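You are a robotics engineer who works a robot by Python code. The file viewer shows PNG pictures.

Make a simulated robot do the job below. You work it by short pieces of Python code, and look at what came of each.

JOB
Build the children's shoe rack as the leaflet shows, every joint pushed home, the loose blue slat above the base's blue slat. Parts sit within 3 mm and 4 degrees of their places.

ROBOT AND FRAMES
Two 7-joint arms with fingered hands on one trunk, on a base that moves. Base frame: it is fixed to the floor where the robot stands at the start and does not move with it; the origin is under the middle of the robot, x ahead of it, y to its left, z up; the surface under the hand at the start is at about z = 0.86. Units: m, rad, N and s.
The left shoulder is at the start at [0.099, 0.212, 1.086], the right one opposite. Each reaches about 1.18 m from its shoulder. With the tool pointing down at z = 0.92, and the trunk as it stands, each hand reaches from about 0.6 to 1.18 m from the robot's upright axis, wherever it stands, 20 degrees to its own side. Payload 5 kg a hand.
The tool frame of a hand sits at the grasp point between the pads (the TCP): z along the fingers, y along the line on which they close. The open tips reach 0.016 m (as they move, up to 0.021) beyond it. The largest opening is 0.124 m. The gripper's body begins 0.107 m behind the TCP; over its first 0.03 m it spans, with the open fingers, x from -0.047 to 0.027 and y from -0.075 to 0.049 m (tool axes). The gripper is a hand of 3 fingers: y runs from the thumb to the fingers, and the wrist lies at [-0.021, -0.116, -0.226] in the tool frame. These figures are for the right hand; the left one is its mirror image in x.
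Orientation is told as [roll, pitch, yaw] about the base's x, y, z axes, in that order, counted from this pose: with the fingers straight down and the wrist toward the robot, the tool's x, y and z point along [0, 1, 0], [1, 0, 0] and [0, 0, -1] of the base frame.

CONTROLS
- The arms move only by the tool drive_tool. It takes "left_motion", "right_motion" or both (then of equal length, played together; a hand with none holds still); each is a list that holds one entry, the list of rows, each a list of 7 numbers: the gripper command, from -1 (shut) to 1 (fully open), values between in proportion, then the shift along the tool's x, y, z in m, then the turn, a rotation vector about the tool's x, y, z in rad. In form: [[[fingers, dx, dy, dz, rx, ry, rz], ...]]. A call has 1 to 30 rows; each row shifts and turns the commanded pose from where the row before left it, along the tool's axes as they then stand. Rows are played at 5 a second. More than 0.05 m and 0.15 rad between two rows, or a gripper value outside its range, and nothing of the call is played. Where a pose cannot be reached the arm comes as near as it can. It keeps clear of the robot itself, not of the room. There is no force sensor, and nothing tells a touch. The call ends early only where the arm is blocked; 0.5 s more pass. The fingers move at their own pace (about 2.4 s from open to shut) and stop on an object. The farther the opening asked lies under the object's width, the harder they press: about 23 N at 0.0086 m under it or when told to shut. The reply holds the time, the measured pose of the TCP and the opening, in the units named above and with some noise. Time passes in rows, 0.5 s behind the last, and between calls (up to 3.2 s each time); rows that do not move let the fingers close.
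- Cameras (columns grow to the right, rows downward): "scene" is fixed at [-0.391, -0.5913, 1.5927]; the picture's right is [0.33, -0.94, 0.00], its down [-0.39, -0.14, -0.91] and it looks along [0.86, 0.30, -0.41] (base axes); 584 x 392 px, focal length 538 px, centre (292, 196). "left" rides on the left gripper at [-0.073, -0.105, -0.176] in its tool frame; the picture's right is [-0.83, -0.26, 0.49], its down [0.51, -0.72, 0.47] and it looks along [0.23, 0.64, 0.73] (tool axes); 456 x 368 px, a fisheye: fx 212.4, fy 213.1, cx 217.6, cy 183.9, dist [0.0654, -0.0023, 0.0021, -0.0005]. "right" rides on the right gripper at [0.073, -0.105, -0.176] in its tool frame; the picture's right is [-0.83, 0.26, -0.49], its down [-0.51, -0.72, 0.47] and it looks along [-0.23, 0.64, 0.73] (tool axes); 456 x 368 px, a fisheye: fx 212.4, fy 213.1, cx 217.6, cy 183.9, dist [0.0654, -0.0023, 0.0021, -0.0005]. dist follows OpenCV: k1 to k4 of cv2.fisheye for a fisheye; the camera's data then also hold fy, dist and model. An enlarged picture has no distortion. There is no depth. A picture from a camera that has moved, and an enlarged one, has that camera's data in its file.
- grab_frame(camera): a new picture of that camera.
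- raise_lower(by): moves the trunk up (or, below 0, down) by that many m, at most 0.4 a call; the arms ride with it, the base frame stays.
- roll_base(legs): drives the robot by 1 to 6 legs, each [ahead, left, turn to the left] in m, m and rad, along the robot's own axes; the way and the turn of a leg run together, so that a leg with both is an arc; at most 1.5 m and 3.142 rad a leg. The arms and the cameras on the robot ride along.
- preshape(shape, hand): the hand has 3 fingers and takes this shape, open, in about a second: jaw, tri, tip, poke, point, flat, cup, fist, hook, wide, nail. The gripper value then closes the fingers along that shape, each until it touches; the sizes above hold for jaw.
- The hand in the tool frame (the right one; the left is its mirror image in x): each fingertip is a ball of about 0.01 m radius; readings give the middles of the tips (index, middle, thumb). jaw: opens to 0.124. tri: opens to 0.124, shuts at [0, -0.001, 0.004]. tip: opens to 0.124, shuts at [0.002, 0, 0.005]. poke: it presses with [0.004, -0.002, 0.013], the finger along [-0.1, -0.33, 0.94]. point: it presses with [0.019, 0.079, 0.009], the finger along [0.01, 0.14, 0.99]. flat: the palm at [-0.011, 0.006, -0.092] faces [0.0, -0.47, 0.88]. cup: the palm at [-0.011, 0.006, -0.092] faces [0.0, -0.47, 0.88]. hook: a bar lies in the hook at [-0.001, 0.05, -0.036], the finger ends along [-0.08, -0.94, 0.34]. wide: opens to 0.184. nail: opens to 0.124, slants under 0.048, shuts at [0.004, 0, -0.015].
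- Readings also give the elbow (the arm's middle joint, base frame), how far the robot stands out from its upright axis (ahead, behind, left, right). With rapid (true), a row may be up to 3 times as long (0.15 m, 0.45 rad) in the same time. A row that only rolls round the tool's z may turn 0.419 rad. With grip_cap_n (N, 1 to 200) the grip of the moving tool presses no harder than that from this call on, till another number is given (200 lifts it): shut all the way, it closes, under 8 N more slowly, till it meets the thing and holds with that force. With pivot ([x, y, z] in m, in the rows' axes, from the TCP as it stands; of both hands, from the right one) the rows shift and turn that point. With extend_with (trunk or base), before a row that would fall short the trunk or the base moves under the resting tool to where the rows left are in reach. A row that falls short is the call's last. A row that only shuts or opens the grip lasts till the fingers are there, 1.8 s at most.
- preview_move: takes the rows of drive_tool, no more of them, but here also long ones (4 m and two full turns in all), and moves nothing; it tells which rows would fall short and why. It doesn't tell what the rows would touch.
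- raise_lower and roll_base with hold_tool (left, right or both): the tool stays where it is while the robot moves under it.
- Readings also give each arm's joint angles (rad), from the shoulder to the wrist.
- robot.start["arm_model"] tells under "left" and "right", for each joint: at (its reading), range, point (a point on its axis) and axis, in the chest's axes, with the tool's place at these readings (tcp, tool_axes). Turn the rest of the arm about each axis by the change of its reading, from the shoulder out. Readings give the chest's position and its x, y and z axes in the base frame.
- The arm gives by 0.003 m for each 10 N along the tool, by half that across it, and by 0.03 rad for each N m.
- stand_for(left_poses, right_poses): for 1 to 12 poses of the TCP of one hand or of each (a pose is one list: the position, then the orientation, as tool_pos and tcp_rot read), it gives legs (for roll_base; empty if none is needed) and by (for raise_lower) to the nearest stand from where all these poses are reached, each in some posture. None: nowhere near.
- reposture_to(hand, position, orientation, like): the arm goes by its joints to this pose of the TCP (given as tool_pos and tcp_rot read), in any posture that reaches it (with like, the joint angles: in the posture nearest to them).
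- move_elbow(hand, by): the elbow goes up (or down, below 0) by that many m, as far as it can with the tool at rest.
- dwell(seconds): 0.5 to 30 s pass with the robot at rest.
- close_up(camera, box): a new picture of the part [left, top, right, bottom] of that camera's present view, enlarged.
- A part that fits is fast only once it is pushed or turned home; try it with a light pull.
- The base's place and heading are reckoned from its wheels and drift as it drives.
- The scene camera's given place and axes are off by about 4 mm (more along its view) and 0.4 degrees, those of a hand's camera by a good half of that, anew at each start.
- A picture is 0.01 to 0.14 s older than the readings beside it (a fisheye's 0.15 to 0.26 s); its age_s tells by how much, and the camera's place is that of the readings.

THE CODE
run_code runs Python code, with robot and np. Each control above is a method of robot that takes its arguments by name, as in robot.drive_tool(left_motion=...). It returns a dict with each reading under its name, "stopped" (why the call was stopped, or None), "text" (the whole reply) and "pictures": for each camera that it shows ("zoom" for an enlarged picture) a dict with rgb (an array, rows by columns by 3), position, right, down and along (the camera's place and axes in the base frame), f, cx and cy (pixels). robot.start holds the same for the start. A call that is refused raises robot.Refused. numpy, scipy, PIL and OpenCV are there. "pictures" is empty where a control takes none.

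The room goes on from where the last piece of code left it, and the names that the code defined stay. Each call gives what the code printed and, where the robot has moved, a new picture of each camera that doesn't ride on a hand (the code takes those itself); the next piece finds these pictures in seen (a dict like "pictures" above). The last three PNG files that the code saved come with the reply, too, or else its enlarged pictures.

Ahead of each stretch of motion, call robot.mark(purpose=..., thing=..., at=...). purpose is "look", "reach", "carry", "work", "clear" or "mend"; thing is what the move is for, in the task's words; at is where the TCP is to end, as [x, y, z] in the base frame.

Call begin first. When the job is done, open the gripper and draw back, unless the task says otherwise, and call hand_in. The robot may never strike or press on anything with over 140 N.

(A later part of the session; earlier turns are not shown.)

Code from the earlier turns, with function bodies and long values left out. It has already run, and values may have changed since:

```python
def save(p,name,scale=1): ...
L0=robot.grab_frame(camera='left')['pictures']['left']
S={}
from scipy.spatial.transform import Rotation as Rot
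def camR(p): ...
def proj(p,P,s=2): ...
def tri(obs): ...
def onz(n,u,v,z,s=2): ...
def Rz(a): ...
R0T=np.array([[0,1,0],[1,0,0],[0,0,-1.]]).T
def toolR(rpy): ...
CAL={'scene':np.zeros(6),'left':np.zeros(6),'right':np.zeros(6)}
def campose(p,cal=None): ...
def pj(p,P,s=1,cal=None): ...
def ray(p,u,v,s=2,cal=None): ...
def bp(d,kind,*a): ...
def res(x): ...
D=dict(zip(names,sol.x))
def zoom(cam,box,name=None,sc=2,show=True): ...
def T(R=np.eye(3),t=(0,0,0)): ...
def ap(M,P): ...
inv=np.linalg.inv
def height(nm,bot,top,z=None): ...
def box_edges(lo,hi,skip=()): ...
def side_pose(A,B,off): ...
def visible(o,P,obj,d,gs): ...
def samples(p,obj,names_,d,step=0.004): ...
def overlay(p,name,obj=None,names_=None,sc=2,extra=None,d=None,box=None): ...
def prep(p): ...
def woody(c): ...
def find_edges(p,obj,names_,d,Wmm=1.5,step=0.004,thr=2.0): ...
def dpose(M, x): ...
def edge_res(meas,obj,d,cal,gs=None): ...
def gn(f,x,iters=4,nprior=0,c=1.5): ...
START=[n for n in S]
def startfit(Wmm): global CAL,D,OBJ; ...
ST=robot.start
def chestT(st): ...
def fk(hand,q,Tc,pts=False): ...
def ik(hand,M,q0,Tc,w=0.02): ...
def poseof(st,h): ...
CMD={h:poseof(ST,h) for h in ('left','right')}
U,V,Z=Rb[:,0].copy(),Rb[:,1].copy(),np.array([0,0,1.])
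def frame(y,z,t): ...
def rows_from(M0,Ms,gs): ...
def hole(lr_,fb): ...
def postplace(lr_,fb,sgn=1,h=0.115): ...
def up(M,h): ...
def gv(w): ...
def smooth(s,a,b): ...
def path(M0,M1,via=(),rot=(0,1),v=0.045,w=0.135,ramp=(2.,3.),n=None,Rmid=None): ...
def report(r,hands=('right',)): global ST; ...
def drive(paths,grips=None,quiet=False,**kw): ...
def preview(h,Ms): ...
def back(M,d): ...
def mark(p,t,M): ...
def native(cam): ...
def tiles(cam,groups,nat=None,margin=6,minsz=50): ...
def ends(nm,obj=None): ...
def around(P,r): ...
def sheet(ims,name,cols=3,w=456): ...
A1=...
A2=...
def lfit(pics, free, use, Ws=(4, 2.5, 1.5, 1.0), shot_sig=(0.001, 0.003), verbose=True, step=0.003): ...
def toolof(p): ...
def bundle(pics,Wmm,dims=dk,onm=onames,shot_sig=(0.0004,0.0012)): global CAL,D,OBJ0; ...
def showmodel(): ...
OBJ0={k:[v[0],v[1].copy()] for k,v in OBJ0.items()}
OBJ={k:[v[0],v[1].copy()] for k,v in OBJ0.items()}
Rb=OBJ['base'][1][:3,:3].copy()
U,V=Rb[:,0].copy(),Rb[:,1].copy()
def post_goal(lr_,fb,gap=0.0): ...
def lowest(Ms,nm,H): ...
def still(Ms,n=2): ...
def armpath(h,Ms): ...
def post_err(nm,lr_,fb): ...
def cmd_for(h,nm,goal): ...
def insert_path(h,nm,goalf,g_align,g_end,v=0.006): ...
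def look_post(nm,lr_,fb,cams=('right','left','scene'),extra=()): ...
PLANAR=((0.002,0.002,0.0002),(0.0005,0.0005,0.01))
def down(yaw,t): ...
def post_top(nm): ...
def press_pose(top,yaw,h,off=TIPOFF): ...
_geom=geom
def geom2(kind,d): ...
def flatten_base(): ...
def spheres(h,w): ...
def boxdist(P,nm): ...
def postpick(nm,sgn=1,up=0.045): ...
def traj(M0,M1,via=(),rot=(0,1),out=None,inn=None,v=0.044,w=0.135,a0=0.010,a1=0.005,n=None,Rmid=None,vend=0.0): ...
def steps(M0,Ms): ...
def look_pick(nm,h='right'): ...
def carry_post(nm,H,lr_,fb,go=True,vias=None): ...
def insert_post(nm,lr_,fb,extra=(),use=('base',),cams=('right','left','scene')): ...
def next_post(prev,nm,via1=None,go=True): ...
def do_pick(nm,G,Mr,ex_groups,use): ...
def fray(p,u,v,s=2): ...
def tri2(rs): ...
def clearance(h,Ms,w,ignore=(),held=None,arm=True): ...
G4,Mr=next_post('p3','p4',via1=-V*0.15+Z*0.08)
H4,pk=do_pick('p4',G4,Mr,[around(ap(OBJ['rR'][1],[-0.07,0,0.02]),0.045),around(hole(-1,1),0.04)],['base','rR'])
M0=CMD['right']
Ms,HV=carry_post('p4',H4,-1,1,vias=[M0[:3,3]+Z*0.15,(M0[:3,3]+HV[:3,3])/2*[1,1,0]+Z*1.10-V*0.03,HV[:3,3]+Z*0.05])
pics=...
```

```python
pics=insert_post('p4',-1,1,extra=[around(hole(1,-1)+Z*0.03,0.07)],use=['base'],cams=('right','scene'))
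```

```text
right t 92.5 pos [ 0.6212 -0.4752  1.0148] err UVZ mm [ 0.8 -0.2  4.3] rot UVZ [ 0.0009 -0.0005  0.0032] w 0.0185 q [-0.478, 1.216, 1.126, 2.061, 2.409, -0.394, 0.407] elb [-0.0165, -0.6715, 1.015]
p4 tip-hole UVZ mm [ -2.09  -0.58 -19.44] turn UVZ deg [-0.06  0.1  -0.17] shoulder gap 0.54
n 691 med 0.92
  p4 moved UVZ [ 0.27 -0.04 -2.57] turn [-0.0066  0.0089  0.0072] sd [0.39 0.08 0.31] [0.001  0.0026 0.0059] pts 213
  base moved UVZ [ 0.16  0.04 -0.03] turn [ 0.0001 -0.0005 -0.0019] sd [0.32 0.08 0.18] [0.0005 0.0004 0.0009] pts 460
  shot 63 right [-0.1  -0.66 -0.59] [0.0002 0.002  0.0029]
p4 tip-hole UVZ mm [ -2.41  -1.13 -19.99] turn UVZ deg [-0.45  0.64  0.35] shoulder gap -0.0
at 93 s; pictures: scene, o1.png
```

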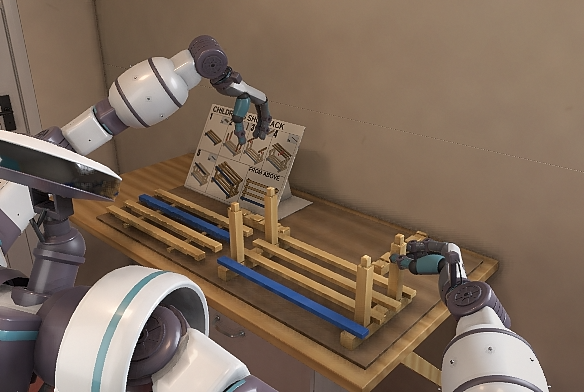

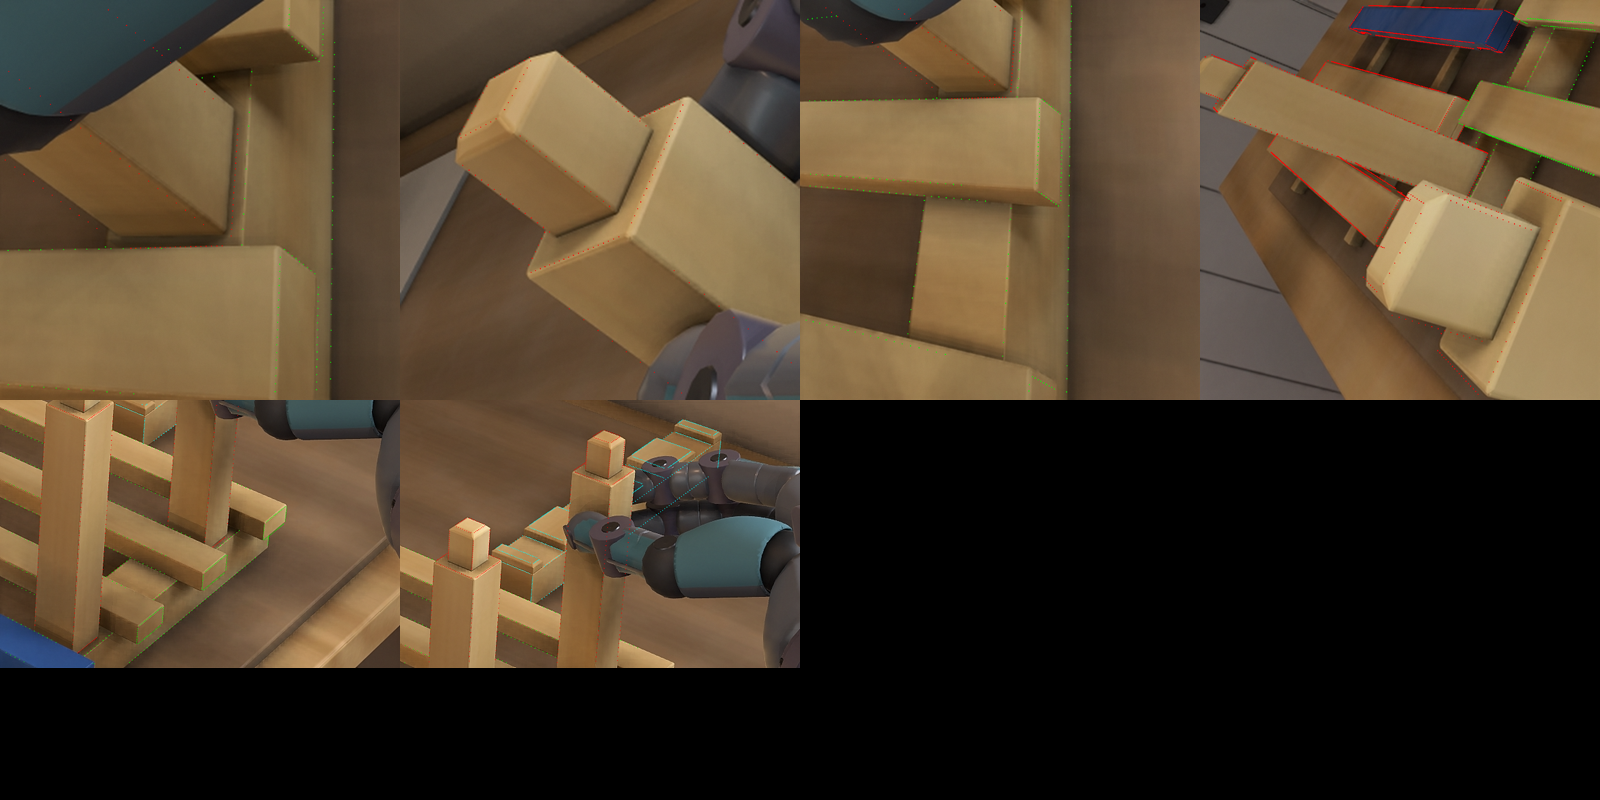

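```python
OBJ['p4'][1]=post_goal(-1,1,0.0)
lfit(pics,{'p4':(0.004,0.05),'base':PLANAR},['base'],Ws=(2,1.3,1)); post_err('p4',-1,1)
# leaflet corners from the start pictures
sc0=dict(robot.start['pictures']['scene']); sc0['cam']='scene'
lp={}
for k,(a,b) in dict(TL=((212.5,104.3),(304,181)),TR=((305.3,126.6),(582,49)),BR=((272.6,220.5),(656,284))).items():
    P,e=tri2([ray(sc0,*a,s=1),fray(L0,*b)]); lp[k]=P; print(k,P,P@U,P@V,e)
for q in [(527,200),(0,10)]: P=onz('b',*q,D['z0']); print(P@U,P@V)
for nm,(k,M) in OBJ.items(): print(nm,round(M[:3,3]@U,4),round(M[:3,3]@V,4),round(M[2,3],4))
sheet([overlay(p,None) for p in pics],'o1.png',cols=3)
```

```text
n 705 med 0.81
  p4 moved UVZ [-0.16  0.22 -0.22] turn [-0.0002 -0.0034 -0.0004] sd [0.38 0.08 0.29] [0.0008 0.0023 0.0049] pts 224
  base moved UVZ [ 0.03  0.01 -0.01] turn [ 0.0001 -0.0005 -0.0001] sd [0.31 0.08 0.18] [0.0005 0.0004 0.0009] pts 463
  shot 63 right [ 0.17 -0.72 -0.75] [0.0008 0.0027 0.003 ]
p4 tip-hole UVZ mm [  0.16   0.21 -20.2 ] turn UVZ deg [-0.02 -0.17 -0.02] shoulder gap -0.22
TL [1.2241 0.282  1.1349] 1.0280439114811781 0.7218211471239387 [0.001, 0.001]
TR [ 1.0715 -0.105   1.1345] 1.0322680068745094 0.30586025534914313 [0.0, 0.0]
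BR [ 0.9295 -0.0496  0.8784] 0.8798369629181099 0.30377458607860613 [0.002, 0.002]
0.8973574614086326 0.3179452785029799
0.879813712615326 0.6127468651004562
base 0.6934 -0.0051 0.8696
p1 0.6331 0.1858 0.9695
p2 0.7554 0.1849 0.9694
p3 0.6304 -0.1945 0.9694
p4 0.7529 -0.1956 0.969
rR 0.9622 -0.0861 0.8696
rL 0.8403 0.3241 0.8696
s1 0.597 0.5047 0.8852
s2 0.6551 0.5047 0.8852
sB 0.7122 0.5047 0.8852
s4 0.7702 0.5046 0.8852
at 93 s; pictures: o1.png
```

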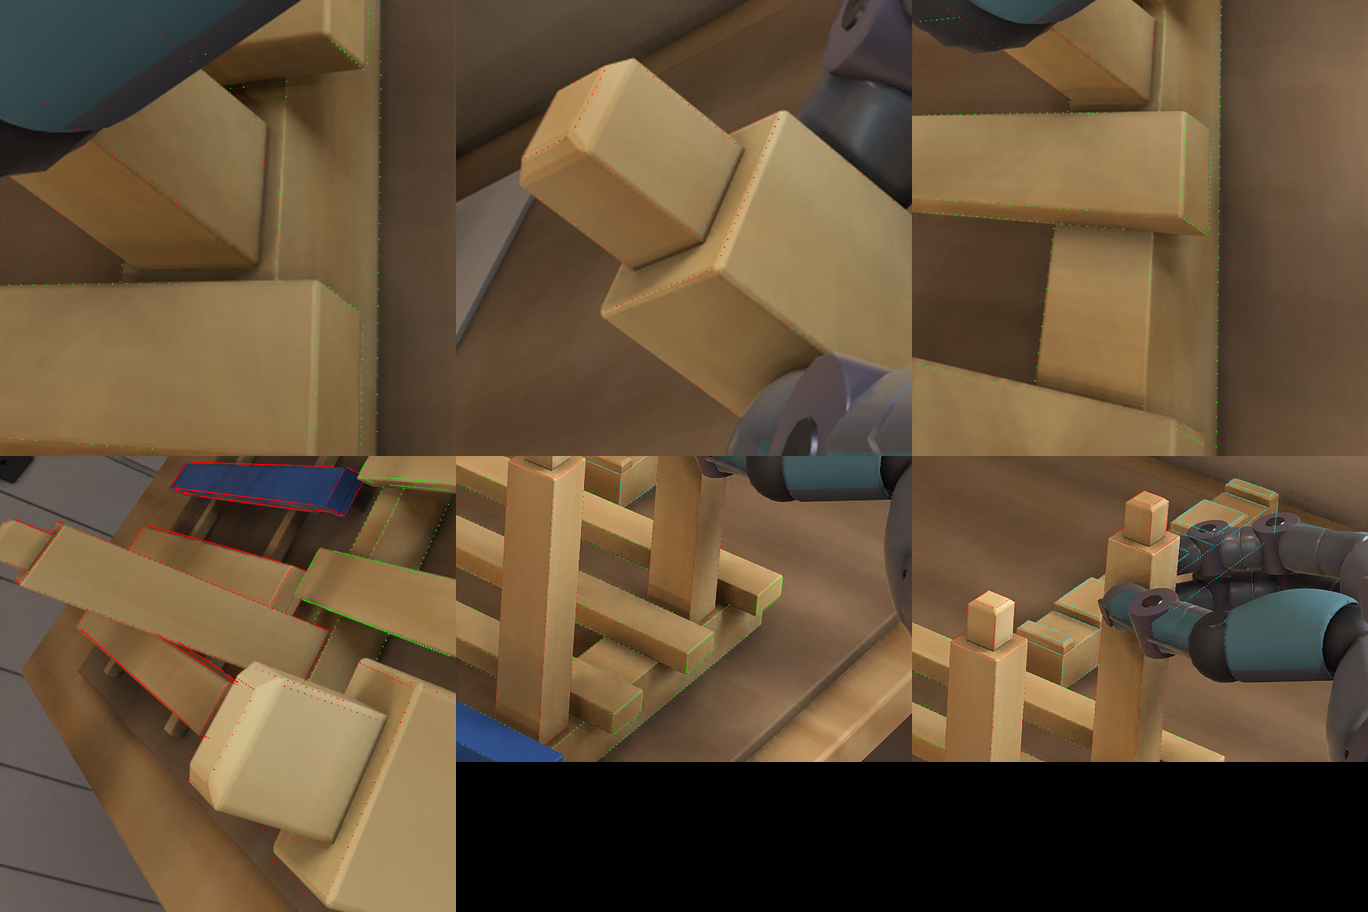

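```python
_geom0=_geom
def geom(kind,d):
    if kind=='leaf': lo,hi=(0,-0.21,0),(0.004,0.21,0.302); return np.array([(lo,hi)],float),np.array(box_edges(lo,hi),float)
    return _geom0(kind,d)
b_=U*0.879+V*0.513+Z*0.874; t_=U*1.030+V*0.513+Z*1.135; zz=(t_-b_)/np.linalg.norm(t_-b_)
OBJ['leaf']=['leaf',T(np.c_[np.cross(V,zz),V,zz],b_)]
def rail_goal(lr_,gap=0,flip=False):
    B=OBJ['base'][1]; ps={1:('p1','p2'),-1:('p3','p4')}[lr_]; a,b=[ap(OBJ[n][1],[0,0,-0.08]) for n in ps]; c=(a+b)/2; d=b-a
    return T(Rz(np.arctan2(d[1],d[0])+(np.pi if flip else 0)),[c[0],c[1],D['z0']+D['hr']+D['Lp']+gap])
def slat_goal(i,gap=0): return OBJ['base'][1]@T(t=[(i-1.5)*D['p'],0,D['hr']+D['Lp']+D['h2']+gap])
GR_R=down(67.9,OBJ['rR'][1][:3,3]+Z*0.0235)@T(t=[0.003,0.002,0]); M0=CMD['right']
Mr=traj(M0,GR_R,out=-V*0.025+Z*0.004,inn=Z*0.035,via=[M0[:3,3]-V*0.09+Z*0.06,GR_R[:3,3]+Z*0.16],rot=(0.02,0.97))
steps(M0,Mr); clearance('right',Mr,0.05); preview('right',Mr)
for q,e,P in armpath('right',Mr)[::4]+armpath('right',Mr)[-1:]: print(q.round(2),round(e,3),P[3].round(2),P[5].round(2))
HR=inv(GR_R)@OBJ['rR'][1]; HV=rail_goal(-1,0.03)@inv(HR)
Mc=traj(GR_R,HV,out=Z*0.02,inn=Z*0.01,via=[GR_R[:3,3]+Z*0.25,HV[:3,3]+Z*0.05])
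clearance('right',Mr+Mc,0.03,ignore=['rR']); preview('right',Mr+Mc)
for q,e,P in armpath('right',Mr+Mc)[-1:]: print(q.round(2),round(e,3),P[3].round(2),P[5].round(2))
GR_L=down(-22.1,OBJ['rL'][1][:3,3]+Z*0.0235-U*0.002)@T(t=[-0.003,0.001,0])
Ml=traj(CMD['left'],GR_L,inn=Z*0.05); clearance('left',Ml,0.044); preview('left',Ml)
HL=inv(GR_L)@OBJ['rL'][1]; HVL=rail_goal(1,0.03)@inv(HL); print(np.degrees(Rot.from_matrix(HVL[:3,:3]@R0T.T).as_euler('xyz')))
Mlc=traj(GR_L,HVL,out=Z*0.05,inn=Z*0.01,via=[GR_L[:3,3]+Z*0.26,HVL[:3,3]+Z*0.05],rot=(0.2,0.97)); preview('left',Ml+Mlc)
for q,e,P in armpath('left',Ml+Mlc)[len(Ml)-1::4]: print(q.round(2),round(e,3),P[3].round(2),P[5].round(2))
for i in (3,0):
    M=down(-22.1,slat_goal(i,0.03)[:3,3]); q,e=ik('left',M,np.array(ST['left_joint angles']),chestT(ST)); P=fk('left',q,chestT(ST),True)[1]; print('slat',i,q.round(2),round(e,3),P[3].round(2),P[5].round(2))
```

```text
23 [0.005 0.012 0.018 0.017 0.015 0.016 0.017 0.018 0.018 0.019 0.019 0.02  0.02  0.021 0.022 0.023 0.026 0.026 0.022 0.017 0.012 0.008 0.003]
right clear {'p4': (0.0092, 0, 2), 'rR': (0.005, 22, 2)} ik 0.0
right 23 ['every row is in reach', 'right fingertips at the last pose, as now bent (base frame): [[0.856, -0.419, 0.89], [0.879, -0.428, 0.889], [0.85, -0.457, 0.891]]']
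[-0.47  1.21  1.12  2.06  2.41 -0.4   0.4 ] 0.0 [-0.02 -0.67  1.01] [ 0.42 -0.64  1.04]
[-0.35  1.3   1.11  1.86  2.51 -0.7   0.13] 0.0 [ 0.02 -0.68  1.02] [ 0.46 -0.7   1.08]
[-0.32  1.61  1.04  1.58  2.65 -0.94 -0.35] 0.0 [ 0.15 -0.69  1.1 ] [ 0.59 -0.71  1.14]
[-0.41  1.91  1.06  1.33  2.64 -1.14 -0.75] 0.0 [ 0.27 -0.65  1.17] [ 0.71 -0.66  1.19]
[-0.51  2.16  1.06  1.15  2.51 -1.23 -1.1 ] 0.0 [ 0.37 -0.59  1.2 ] [ 0.81 -0.58  1.19]
[-0.59  2.2   1.04  1.14  2.47 -1.16 -1.22] 0.0 [ 0.39 -0.58  1.18] [ 0.83 -0.55  1.13]
[-0.61  2.2   1.04  1.15  2.47 -1.15 -1.23] 0.0 [ 0.39 -0.58  1.17] [ 0.83 -0.55  1.12]
right clear {'p4': (-0.0008, 0, 2), 'p3': (0.0439, 40, 0)} ik 0.0
right 21 ['every row is in reach', 'right fingertips at the last pose, as now bent (base frame): [[0.564, -0.419, 1.089], [0.587, -0.428, 1.088], [0.558, -0.457, 1.09]]']
[ 0.    1.67  1.07  1.87  2.22 -1.48 -0.69] 0.0 [ 0.16 -0.69  1.14] [ 0.54 -0.55  1.32]
left clear {'leaf': (0.0018, 12, 3), 'rL': (0.0039, 10, 1), 's4': (0.0056, 12, 5), 'p2': (0.0337, 12, 16)} ik 0.0
left 13 ['every row is in reach', 'left fingertips at the last pose, as now bent (base frame): [[0.925, -0.04, 0.888], [0.934, -0.017, 0.888], [0.866, -0.006, 0.889]]']
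[   0.       0.    -112.412]
left 17 ['every row is in reach', 'left fingertips at the last pose, as now bent (base frame): [[0.689, -0.115, 1.087], [0.713, -0.125, 1.087], [0.723, -0.057, 1.088]]']
[ 2.03  0.45 -1.25  1.5   1.02 -1.27  0.63] 0.0 [0.54 0.39 1.02] [0.8  0.05 1.12]
[ 2.11  0.44 -1.22  1.48  1.08 -1.34  0.61] 0.0 [0.54 0.38 1.06] [0.8  0.04 1.19]
[ 2.23  0.42 -1.13  1.5   1.27 -1.46  0.46] 0.0 [0.55 0.38 1.12] [0.76 0.04 1.31]
[ 2.21  0.4  -1.01  1.5   1.55 -1.49 -0.01] 0.0 [0.55 0.37 1.11] [0.75 0.05 1.35]
[ 2.18  0.33 -0.94  1.44  1.78 -1.61 -0.45] 0.0 [0.56 0.34 1.1 ] [0.77 0.04 1.35]
[ 2.13  0.28 -0.93  1.43  1.88 -1.71 -0.71] 0.0 [0.57 0.32 1.08] [0.77 0.01 1.32]
slat 3 [ 2.33 -0.01 -1.23  1.47  1.1  -1.61  1.02] 0.0 [0.57 0.17 1.16] [ 0.63 -0.24  1.32]
slat 0 [ 2.35  0.12 -1.18  1.97  1.21 -1.8   1.36] 0.0 [0.57 0.24 1.17] [ 0.46 -0.17  1.32]
at 93 s; pictures: scene
```

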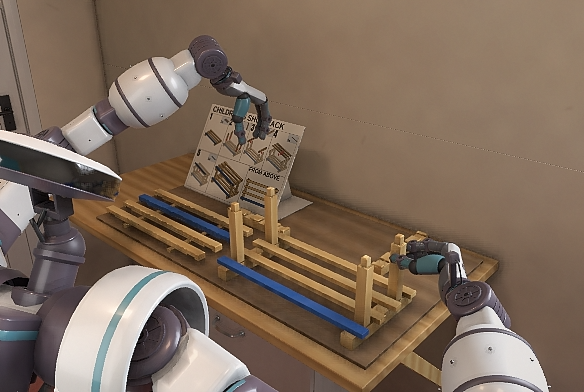

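```python
def armclear(h,Ms,names_=('p1','p2','p3','p4','leaf','rL','rR','s1','s2','sB','s4'),ignore=()):
    out={}
    for i,(q,e,J) in enumerate(armpath(h,Ms)):
        t=np.linspace(0,1,9)[:,None]; P=np.r_[J[3]*(1-t)+J[5]*t,J[1]*(1-t)+J[3]*t]; R_=np.r_[[.075,.06,.055,.055,.075,.085,.075,.045,.055],[.06]*9]
        for nm in names_:
            if nm in ignore: continue
            d=boxdist(P,nm)-R_; j=d.argmin()
            if d[j]<out.get(nm,(0.08,))[0]: out[nm]=(round(float(d[j]),3),i,int(j))
    print(h,'arm clear',out)
armclear('right',Mr+Mc,ignore=['rR'])
mark('clear','post',CMD['right'])
r=drive({'right':[CMD['right']]},{'right':gv(0.052)},quiet=True)
mark('reach','rail',GR_R)
r=drive({'right':Mr})
r=drive({'right':[GR_R]},{'right':-1}); print(r['right_fingertips'])
def look_rail(h,nm):
    M=OBJ[nm][1]; return [around(ap(M,[x,0,0.015]),0.035) for x in (-0.09,-0.04,0.05,0.09)]
pk=tiles('right',look_rail('right','rR')+[around(hole(-1,1)+Z*0.02,0.05),around(ap(OBJ['base'][1],[0.09,0.1,0.04]),0.05)])
lfit(pk,{'rR':(0.003,0.03)},['base','p4'],Ws=(4,3,2,1.3,1))
HR=inv(toolof(pk[0]))@OBJ['rR'][1]; print(HR)
sheet([overlay(p,None) for p in pk],'o1.png')
```

```text
right arm clear {'p4': (0.043, 22, 5)}
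right t 99.2 pos [ 0.8567 -0.4393  0.8941] err UVZ mm [-0.1 -0.6  1. ] rot UVZ [-0.002  -0.      0.0059] w 0.0513 q [-0.578, 2.21, 1.004, 1.148, 2.492, -1.143, -1.241] elb [0.3949, -0.577, 1.1742]
right t 100.9 pos [ 0.8567 -0.4392  0.8943] err UVZ mm [-0.2 -0.5  1.2] rot UVZ [-0.002  -0.      0.0059] w 0.0276 q [-0.578, 2.21, 1.004, 1.15, 2.492, -1.143, -1.241] elb [0.397, -0.5783, 1.1747]
[[0.0085, 0.0194, 0.0043], [-0.0158, 0.0211, 0.0048], [0.0, -0.0288, 0.0042]]
n 501 med 0.71
  rR moved UVZ [-0.87  0.41  1.31] turn [0.0012 0.0125 0.0013] sd [0.35 0.49 0.52] [0.0033 0.0023 0.0014] pts 286
  shot 65 right [-0.03  1.08 -0.42] [ 0.0014 -0.0041 -0.002 ]
[[-0.9999 -0.0027 -0.0158 -0.0019]
 [-0.0027  1.     -0.0004 -0.0024]
 [ 0.0158 -0.0004 -0.9999  0.0235]
 [ 0.      0.      0.      1.    ]]
at 101 s; pictures: scene, o1.png
```

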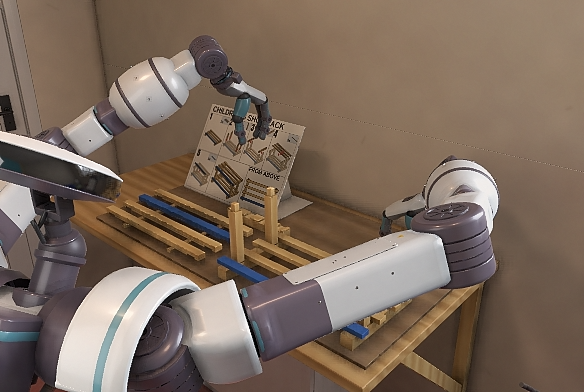

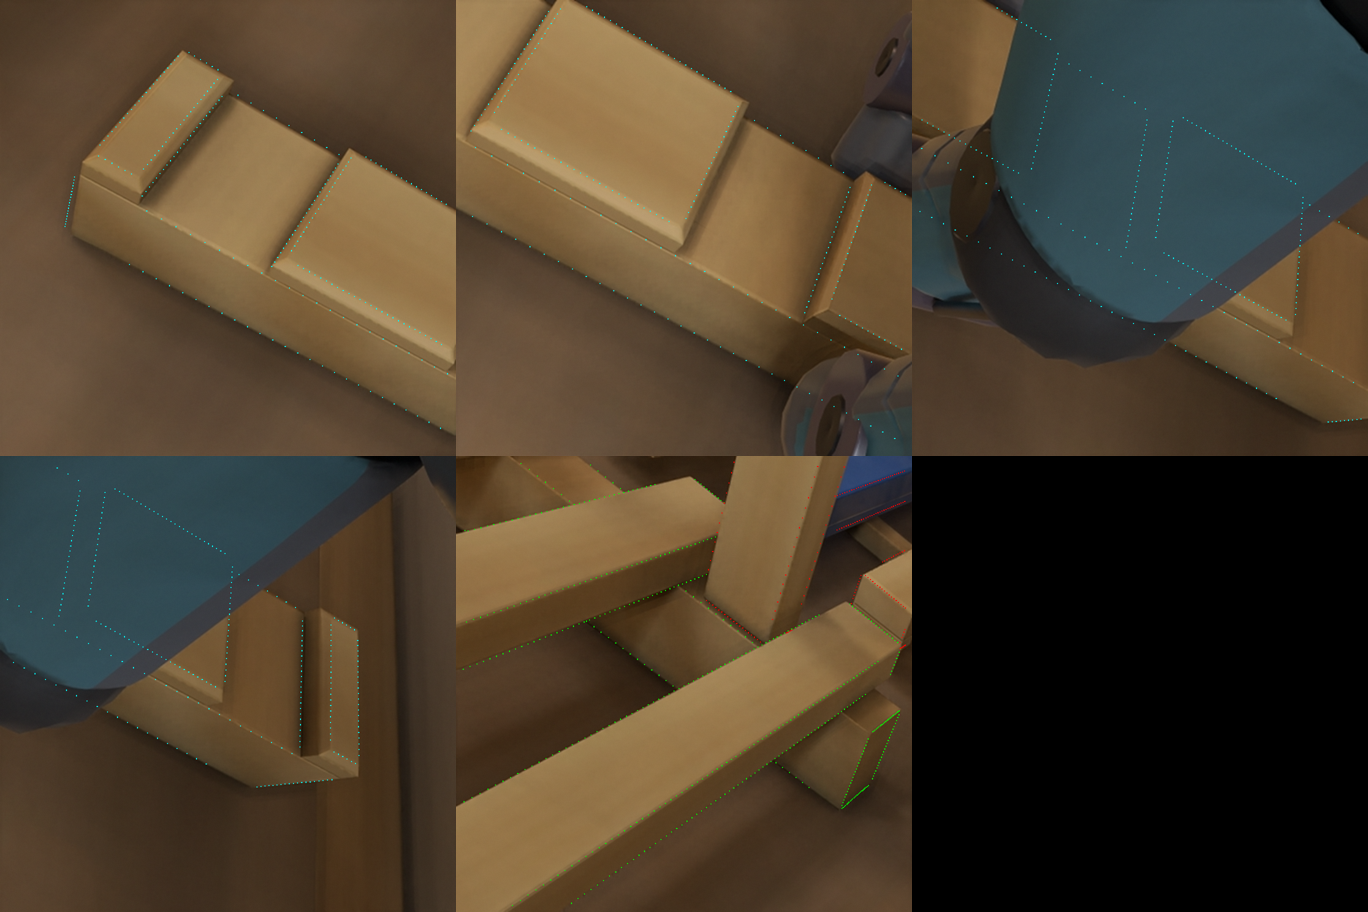

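```python
D['chr']=0.002; D['he']=0.0
def geom(kind,d):
    if kind=='leaf': lo,hi=(0,-0.21,0),(0.004,0.21,0.302); return np.array([(lo,hi)],float),np.array(box_edges(lo,hi),float)
    if kind=='rail': return _geom0(kind,dict(d,ch=d['chr']))
    return _geom0(kind,d)
ks=['lr2','wr2','h2','hb','nw','chr']
M00=OBJ0['rR'][1].copy(); xx=np.zeros(len(ks)+3+6); D0=dict(D); c00=pk[0]['corr'].copy()
old=[S[n] for n in START]+A1+A2[:4]
def unp(x):
    d=dict(D0,**{k:D0[k]+v for k,v in zip(ks,x)}); n=len(ks); ob=dict(OBJ); ob['rR']=['rail',dpose(M00,np.array([x[n],x[n+1],0,0,0,x[n+2]]))]
    for p in pk: p['corr']=c00+x[n+3:]
    return d,ob
for W in (2,1.2,0.8):
    d,ob=unp(xx)
    m1=sum([find_edges(p,ob,['rR','base','p4'],d,W,step=0.002) for p in pk],[]); m2=sum([find_edges(p,OBJ0,['rR','rL'],d,W) for p in old],[])
    def f(x):
        d,ob=unp(x); return np.r_[edge_res(m1,ob,d,CAL),edge_res(m2,OBJ0,d,CAL),2*(c00+x[-6:])/np.repeat([.001,.003],3)]
    xx,r,C=gn(f,xx,2,6); print(np.median(np.abs(r)))
D,ob=unp(xx); OBJ['rR']=ob['rR']; print({k:round(float(D[k])*1000,2) for k in ks},xx[len(ks):])
HR=inv(toolof(pk[0]))@OBJ['rR'][1]; print(HR)
sheet([overlay(p,None) for p in pk[:2]+pk[3:5]],'o1.png',cols=2,w=700)
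HV=rail_goal(-1,0.032)@inv(HR); M0=CMD['right']
Mc=traj(M0,HV,out=Z*0.02,inn=Z*0.008,via=[M0[:3,3]+Z*0.27,HV[:3,3]+Z*0.05+U*0.03])
steps(M0,Mc); clearance('right',Mc,0.03,held=('rR',HR)); preview('right',Mc)
```

```text
0.7192476471774567
0.6836942113623655
0.6370377928558257
{'lr2': 230.22, 'wr2': 30.03, 'h2': 23.34, 'hb': 6.26, 'nw': 24.83, 'chr': 1.46} [-0.0004  0.0012 -0.0052 -0.0005 -0.     -0.0004  0.0008 -0.0012 -0.0007]
[[-1.     -0.0085 -0.0041 -0.0021]
 [-0.0085  1.      0.002  -0.0019]
 [ 0.0041  0.002  -1.      0.0246]
 [ 0.      0.      0.      1.    ]]
18 [0.005 0.012 0.02  0.027 0.034 0.041 0.042 0.042 0.042 0.04  0.035 0.03  0.026 0.021 0.016 0.012 0.007 0.003]
right clear {'base': (0.0494, 2, 'held'), 'p4': (0.0159, 17, 'held'), 'p3': (0.0156, 17, 'held')} ik 0.0
right 18 ['every row is in reach', 'right fingertips at the last pose, as now bent (base frame): [[0.566, -0.416, 1.092], [0.59, -0.424, 1.092], [0.556, -0.465, 1.093]]']
at 101 s; pictures: scene, o1.png
```

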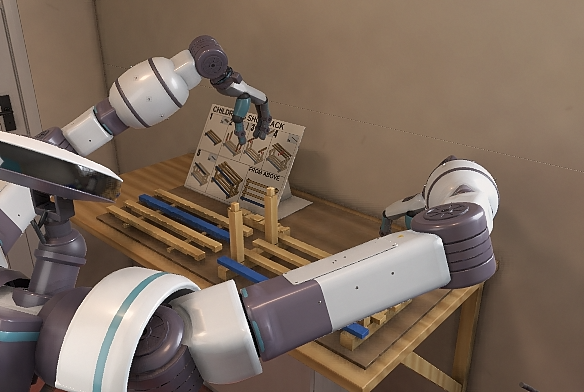

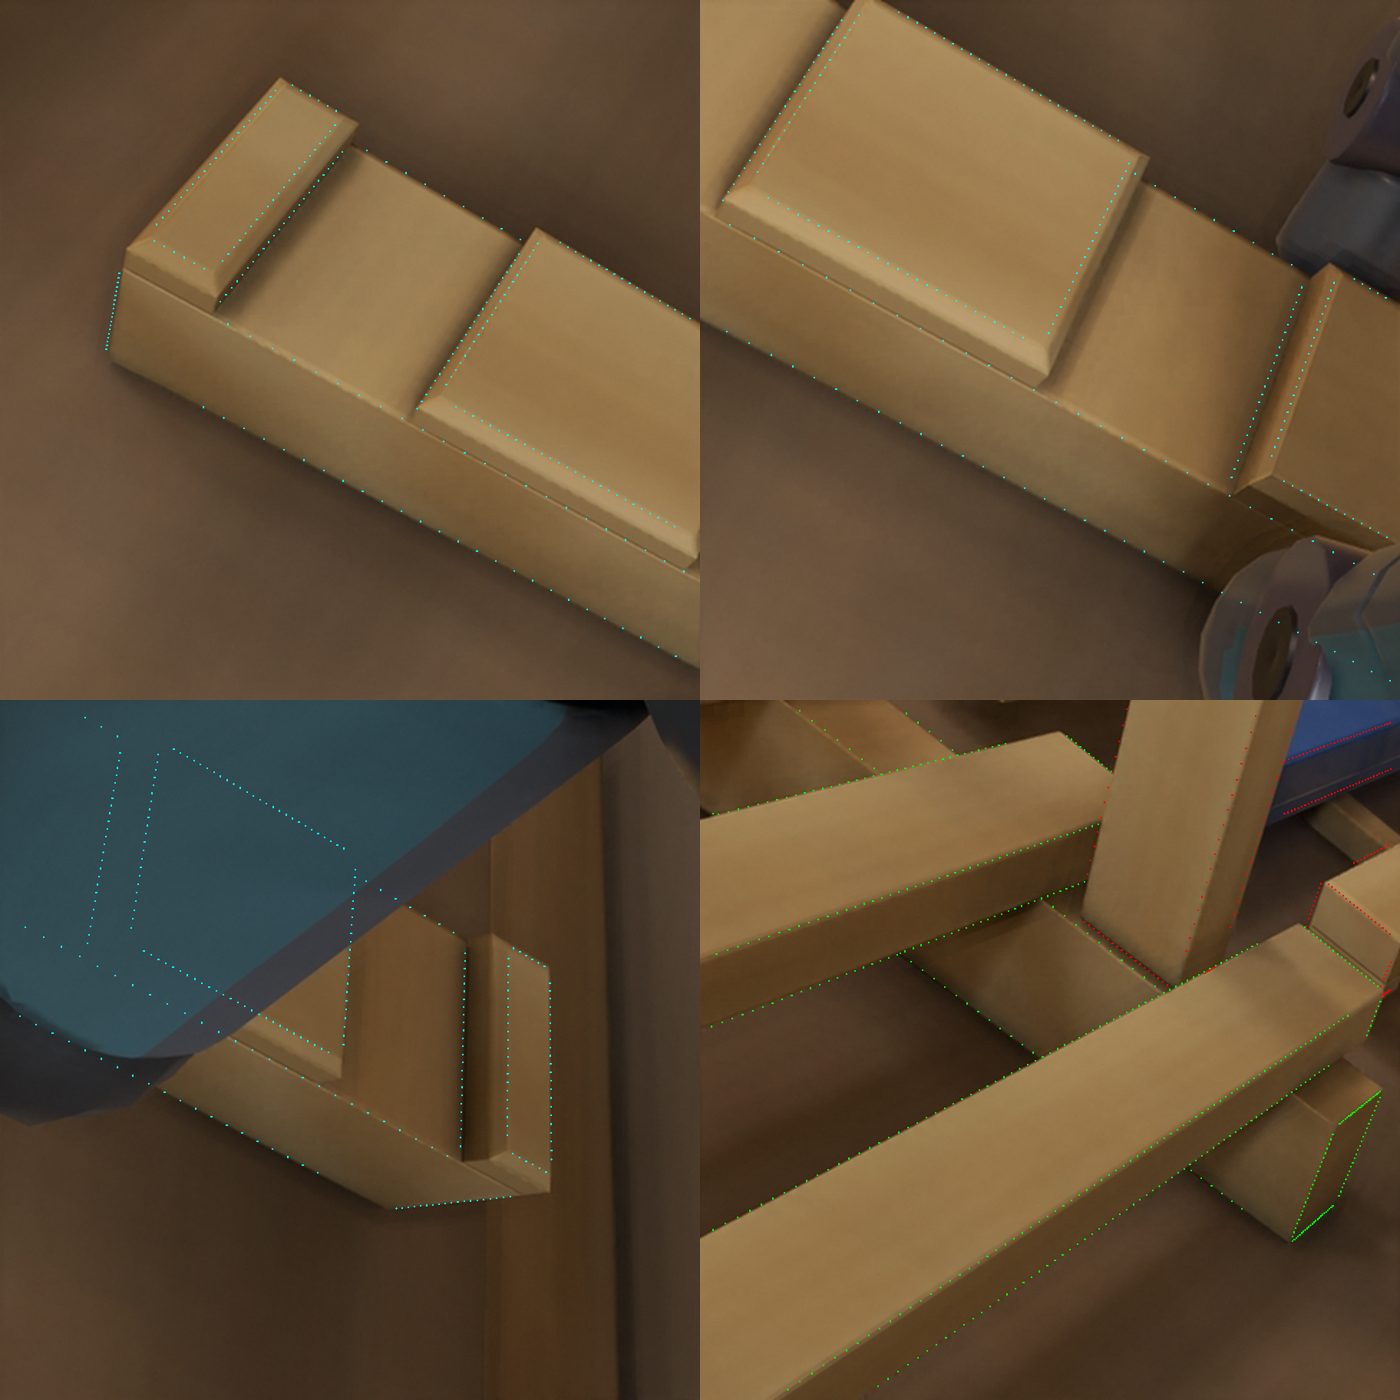

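```python
def geom(kind,d):
    if kind=='leaf': lo,hi=(0,-0.21,0),(0.004,0.21,0.302); return np.array([(lo,hi)],float),np.array(box_edges(lo,hi),float)
    if kind!='rail': return _geom0(kind,d)
    l=d['lr2']/2;w=d['wr2']/2;h=d['h2'];c=d['chr']; Bx=[((-l,-w,0),(l,w,h))]; E=box_edges(*Bx[0])
    us=[-l]+[(i-1.5)*d['p']+s*d['nw']/2 for i in range(4) for s in (-1,1)]+[l]
    for i in range(5):
        a,b=us[2*i],us[2*i+1]
        Bx+= [((a,-w,h-0.001),(b,w,h+d['hb']-c)),((a+c,-w+c,h),(b-c,w-c,h+d['hb']))]
        for u in ([a] if i>0 else [])+([b] if i<4 else []): E.append((np.array([u,-w,h]),np.array([u,w,h])))
        for cc,z in ((c,h+d['hb']),(0,h+d['hb']-c)):
            q=[np.array([u,v,z]) for u,v in [(a+cc,-w+cc),(b-cc,-w+cc),(b-cc,w-cc),(a+cc,w-cc)]]; E.extend([(q[j],q[(j+1)%4]) for j in range(4)])
    return np.array(Bx,float),np.array(E,float)
D['chr']=0.0015
mark('carry','rail',up(HV,-0.032))
r=drive({'right':still(Mc,2)})
OBJ['rR'][1]=poseof(ST,'right')@HR
def rail_err(nm,lr_):
    M=OBJ[nm][1]; ps={1:('p1','p2'),-1:('p3','p4')}[lr_]; s=np.sign(M[:3,0]@U)
    for n,fb in zip(ps,(-1,1)):
        print(nm,n,'mortise - post shoulder UVZ mm',(Rb.T@(ap(M,[s*fb*D['p'],0,0])-ap(OBJ[n][1],[0,0,-D['Lp']/2]))*1000).round(2))
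    G=rail_goal(lr_,0,flip=s<0); print('  turn UVZ deg',np.degrees(Rb.T@Rot.from_matrix(M[:3,:3]@G[:3,:3].T).as_rotvec()).round(2))
def look_railfit(h,nm,lr_,other=None):
    M=OBJ[nm][1]; ps={1:('p1','p2'),-1:('p3','p4')}[lr_]
    pics=tiles(h,[around(ap(M,[x,0,0.005]),0.038) for x in (-0.09,-0.045,0.05,0.09)]+[around(hole(lr_,f)+Z*0.02,0.05) for f in (-1,1)])
    pics+=tiles('scene',[around(ap(M,[x,0,-0.01]),0.06) for x in (-0.07,0.07)]+[around(hole(lr_,0)+Z*0.02,0.09)],minsz=66)
    if other: pics+=tiles(other,[around(ap(M,[x,0,-0.01]),0.06) for x in (-0.07,0.07)]+[around(hole(lr_,0)+Z*0.02,0.09)])
    return pics
pics=look_railfit('right','rR',-1,'left')
PP=((0.0005,0.0005,0.0003),(0.002,0.002,0.03))
lfit(pics,{'rR':(0.003,0.03),'p3':PP,'p4':PP,'base':PLANAR},['base'],Ws=(3,2,1.3,1)); rail_err('rR',-1); post_err('p3',-1,-1); post_err('p4',-1,1)
sheet([overlay(p,None) for p in pics],'o1.png',cols=4,w=400)
```

```text
right t 105.0 pos [ 0.5667 -0.438   1.0968] err UVZ mm [0.6 0.7 1.1] rot UVZ [-0.003   0.0041  0.0032] w 0.0237 q [0.094, 1.682, 0.981, 1.859, 2.239, -1.478, -0.709] elb [0.1585, -0.6844, 1.149]
n 2347 med 0.89
  rR moved UVZ [ 0.22 -0.92  1.09] turn [-0.013   0.0109  0.0022] sd [0.23 0.06 0.13] [0.0016 0.0008 0.0005] pts 963
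  p3 moved UVZ [-0.49  0.09  0.41] turn [-0.0012  0.0012  0.0183] sd [0.19 0.06 0.16] [0.0007 0.001  0.0031] pts 337
  p4 moved UVZ [-0.37 -0.18  0.41] turn [-0.0002  0.0013  0.0004] sd [0.24 0.05 0.18] [0.0006 0.0016 0.0034] pts 246
  base moved UVZ [ 0.16  0.22 -0.31] turn [-0.0003 -0.0002  0.0011] sd [0.21 0.06 0.14] [0.0004 0.0004 0.0005] pts 771
  shot 66 right [0.36 0.11 0.19] [-0.0007 -0.004  -0.002 ]
rR p3 mortise - post shoulder UVZ mm [ 1.01 -0.82 34.48]
rR p4 mortise - post shoulder UVZ mm [ 1.11  0.17 33.08]
  turn UVZ deg [-0.91  0.86  0.47]
p3 tip-hole UVZ mm [ -0.63   0.12 -19.03] turn UVZ deg [-0.01 -0.06  1.06] shoulder gap 0.96
p4 tip-hole UVZ mm [ -0.69  -0.27 -19.55] turn UVZ deg [-0.01 -0.08 -0.06] shoulder gap 0.44
at 105 s; pictures: scene, o1.png
```

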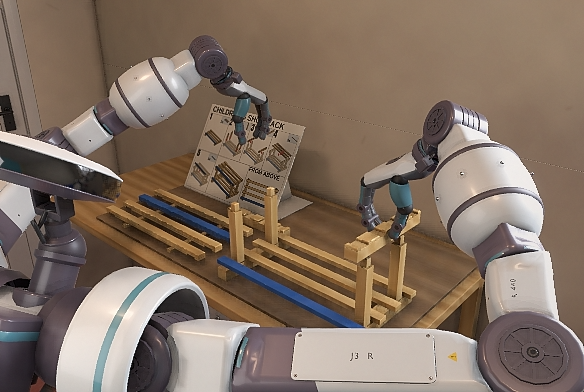

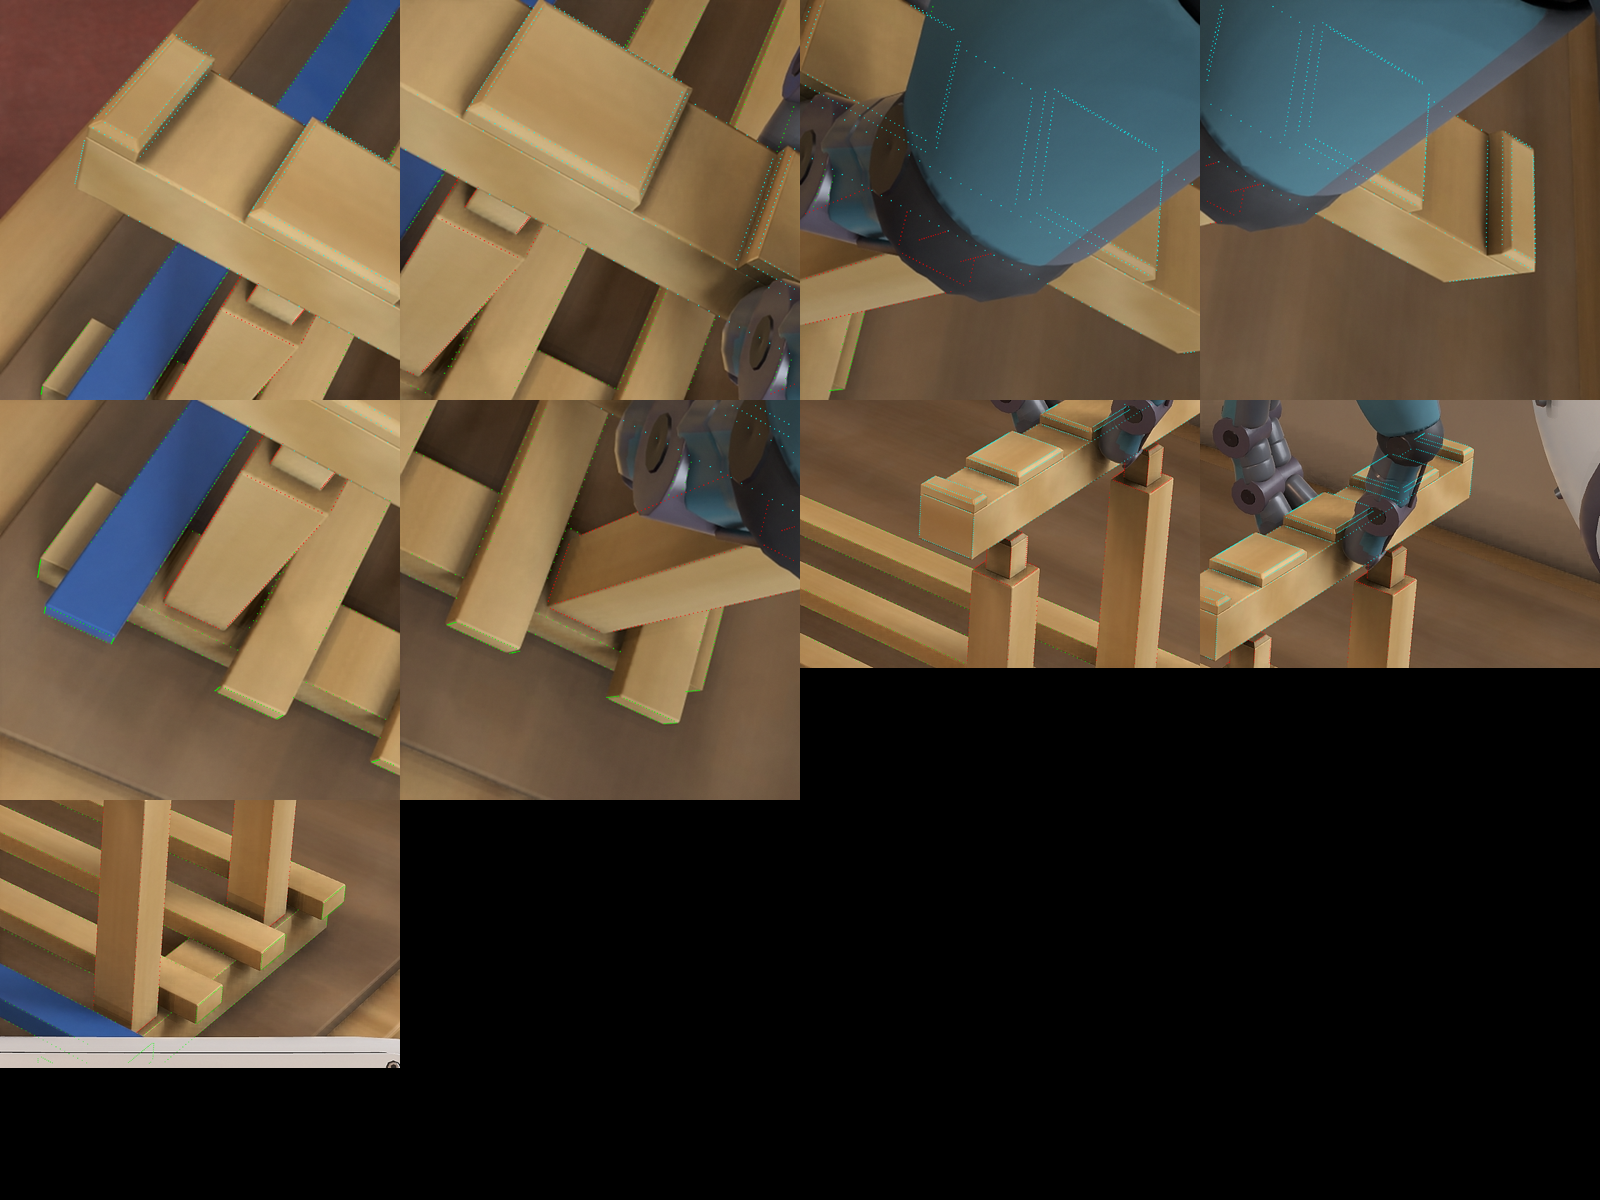

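```python
def insert_rail(h,nm,lr_,other=None):
    fl=OBJ[nm][1][:3,0]@U<0
    A=cmd_for(h,nm,rail_goal(lr_,0.0235,fl)); B=cmd_for(h,nm,rail_goal(lr_,-0.005,fl))
    Ms=path(CMD[h],A,via=[(CMD[h][:3,3]+A[:3,3])/2*[0,0,1]+A[:3,3]*[1,1,0]],v=0.005,ramp=(1,1))+path(A,B,v=0.005,ramp=(1.5,2))
    mark('work','rail',B); Hc=inv(poseof(ST,h))@OBJ[nm][1]
    r=drive({h:still(Ms,1)})
    OBJ[nm][1]=poseof(ST,h)@Hc; rail_err(nm,lr_)
    pics=look_railfit(h,nm,lr_,other); ps={1:('p1','p2'),-1:('p3','p4')}[lr_]
    PQ=((0.001,0.001,0.0003),(0.006,0.006,0.03))
    lfit(pics,{nm:(0.003,0.03),ps[0]:PQ,ps[1]:PQ,'base':PLANAR},['base'],Ws=(4,3,2,1.3,1)); rail_err(nm,lr_); post_err(ps[0],lr_,-1); post_err(ps[1],lr_,1)
    sheet([overlay(p,None) for p in pics],'o1.png',cols=4,w=400); return pics
pics=insert_rail('right','rR',-1)
```

```text
right t 107.7 pos [ 0.5666 -0.437   1.0632] err UVZ mm [1.6 1.6 6.8] rot UVZ [-0.003  -0.0019  0.0043] w 0.0241 q [0.084, 1.63, 0.953, 1.911, 2.192, -1.426, -0.723] elb [0.146, -0.6866, 1.1266]
rR p3 mortise - post shoulder UVZ mm [ 1.01  0.86 -0.39]
rR p4 mortise - post shoulder UVZ mm [1.12 0.98 0.77]
  turn UVZ deg [ 0.   -0.34  0.06]
n 2255 med 0.72
  rR moved UVZ [-1.35 -0.72  0.36] turn [-0.0055  0.0051 -0.0019] sd [0.24 0.06 0.14] [0.0015 0.0008 0.0005] pts 1003
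  p3 moved UVZ [-0.08  0.19 -0.15] turn [-0.0005 -0.0033 -0.0033] sd [0.22 0.06 0.24] [0.0013 0.0016 0.0032] pts 226
  p4 moved UVZ [-0.51 -0.01  0.13] turn [-0.     -0.002   0.0027] sd [0.4  0.06 0.24] [0.0011 0.0052 0.0033] pts 182
  base moved UVZ [-0.04  0.09 -0.1 ] turn [-0.0001  0.0003 -0.0005] sd [0.22 0.06 0.15] [0.0004 0.0004 0.0005] pts 814
  shot 69 right [-1.46  0.04 -0.37] [ 0.0009 -0.0038 -0.0016]
rR p3 mortise - post shoulder UVZ mm [-0.03  0.03  0.43]
rR p4 mortise - post shoulder UVZ mm [0.41 0.16 0.69]
  turn UVZ deg [-0.31 -0.05  0.06]
p3 tip-hole UVZ mm [ -0.28   0.14 -19.11] turn UVZ deg [-0.04 -0.27  0.9 ] shoulder gap 0.88
p4 tip-hole UVZ mm [ -0.89  -0.35 -19.32] turn UVZ deg [-0.01 -0.21  0.13] shoulder gap 0.67
at 108 s; pictures: scene, o1.png
```

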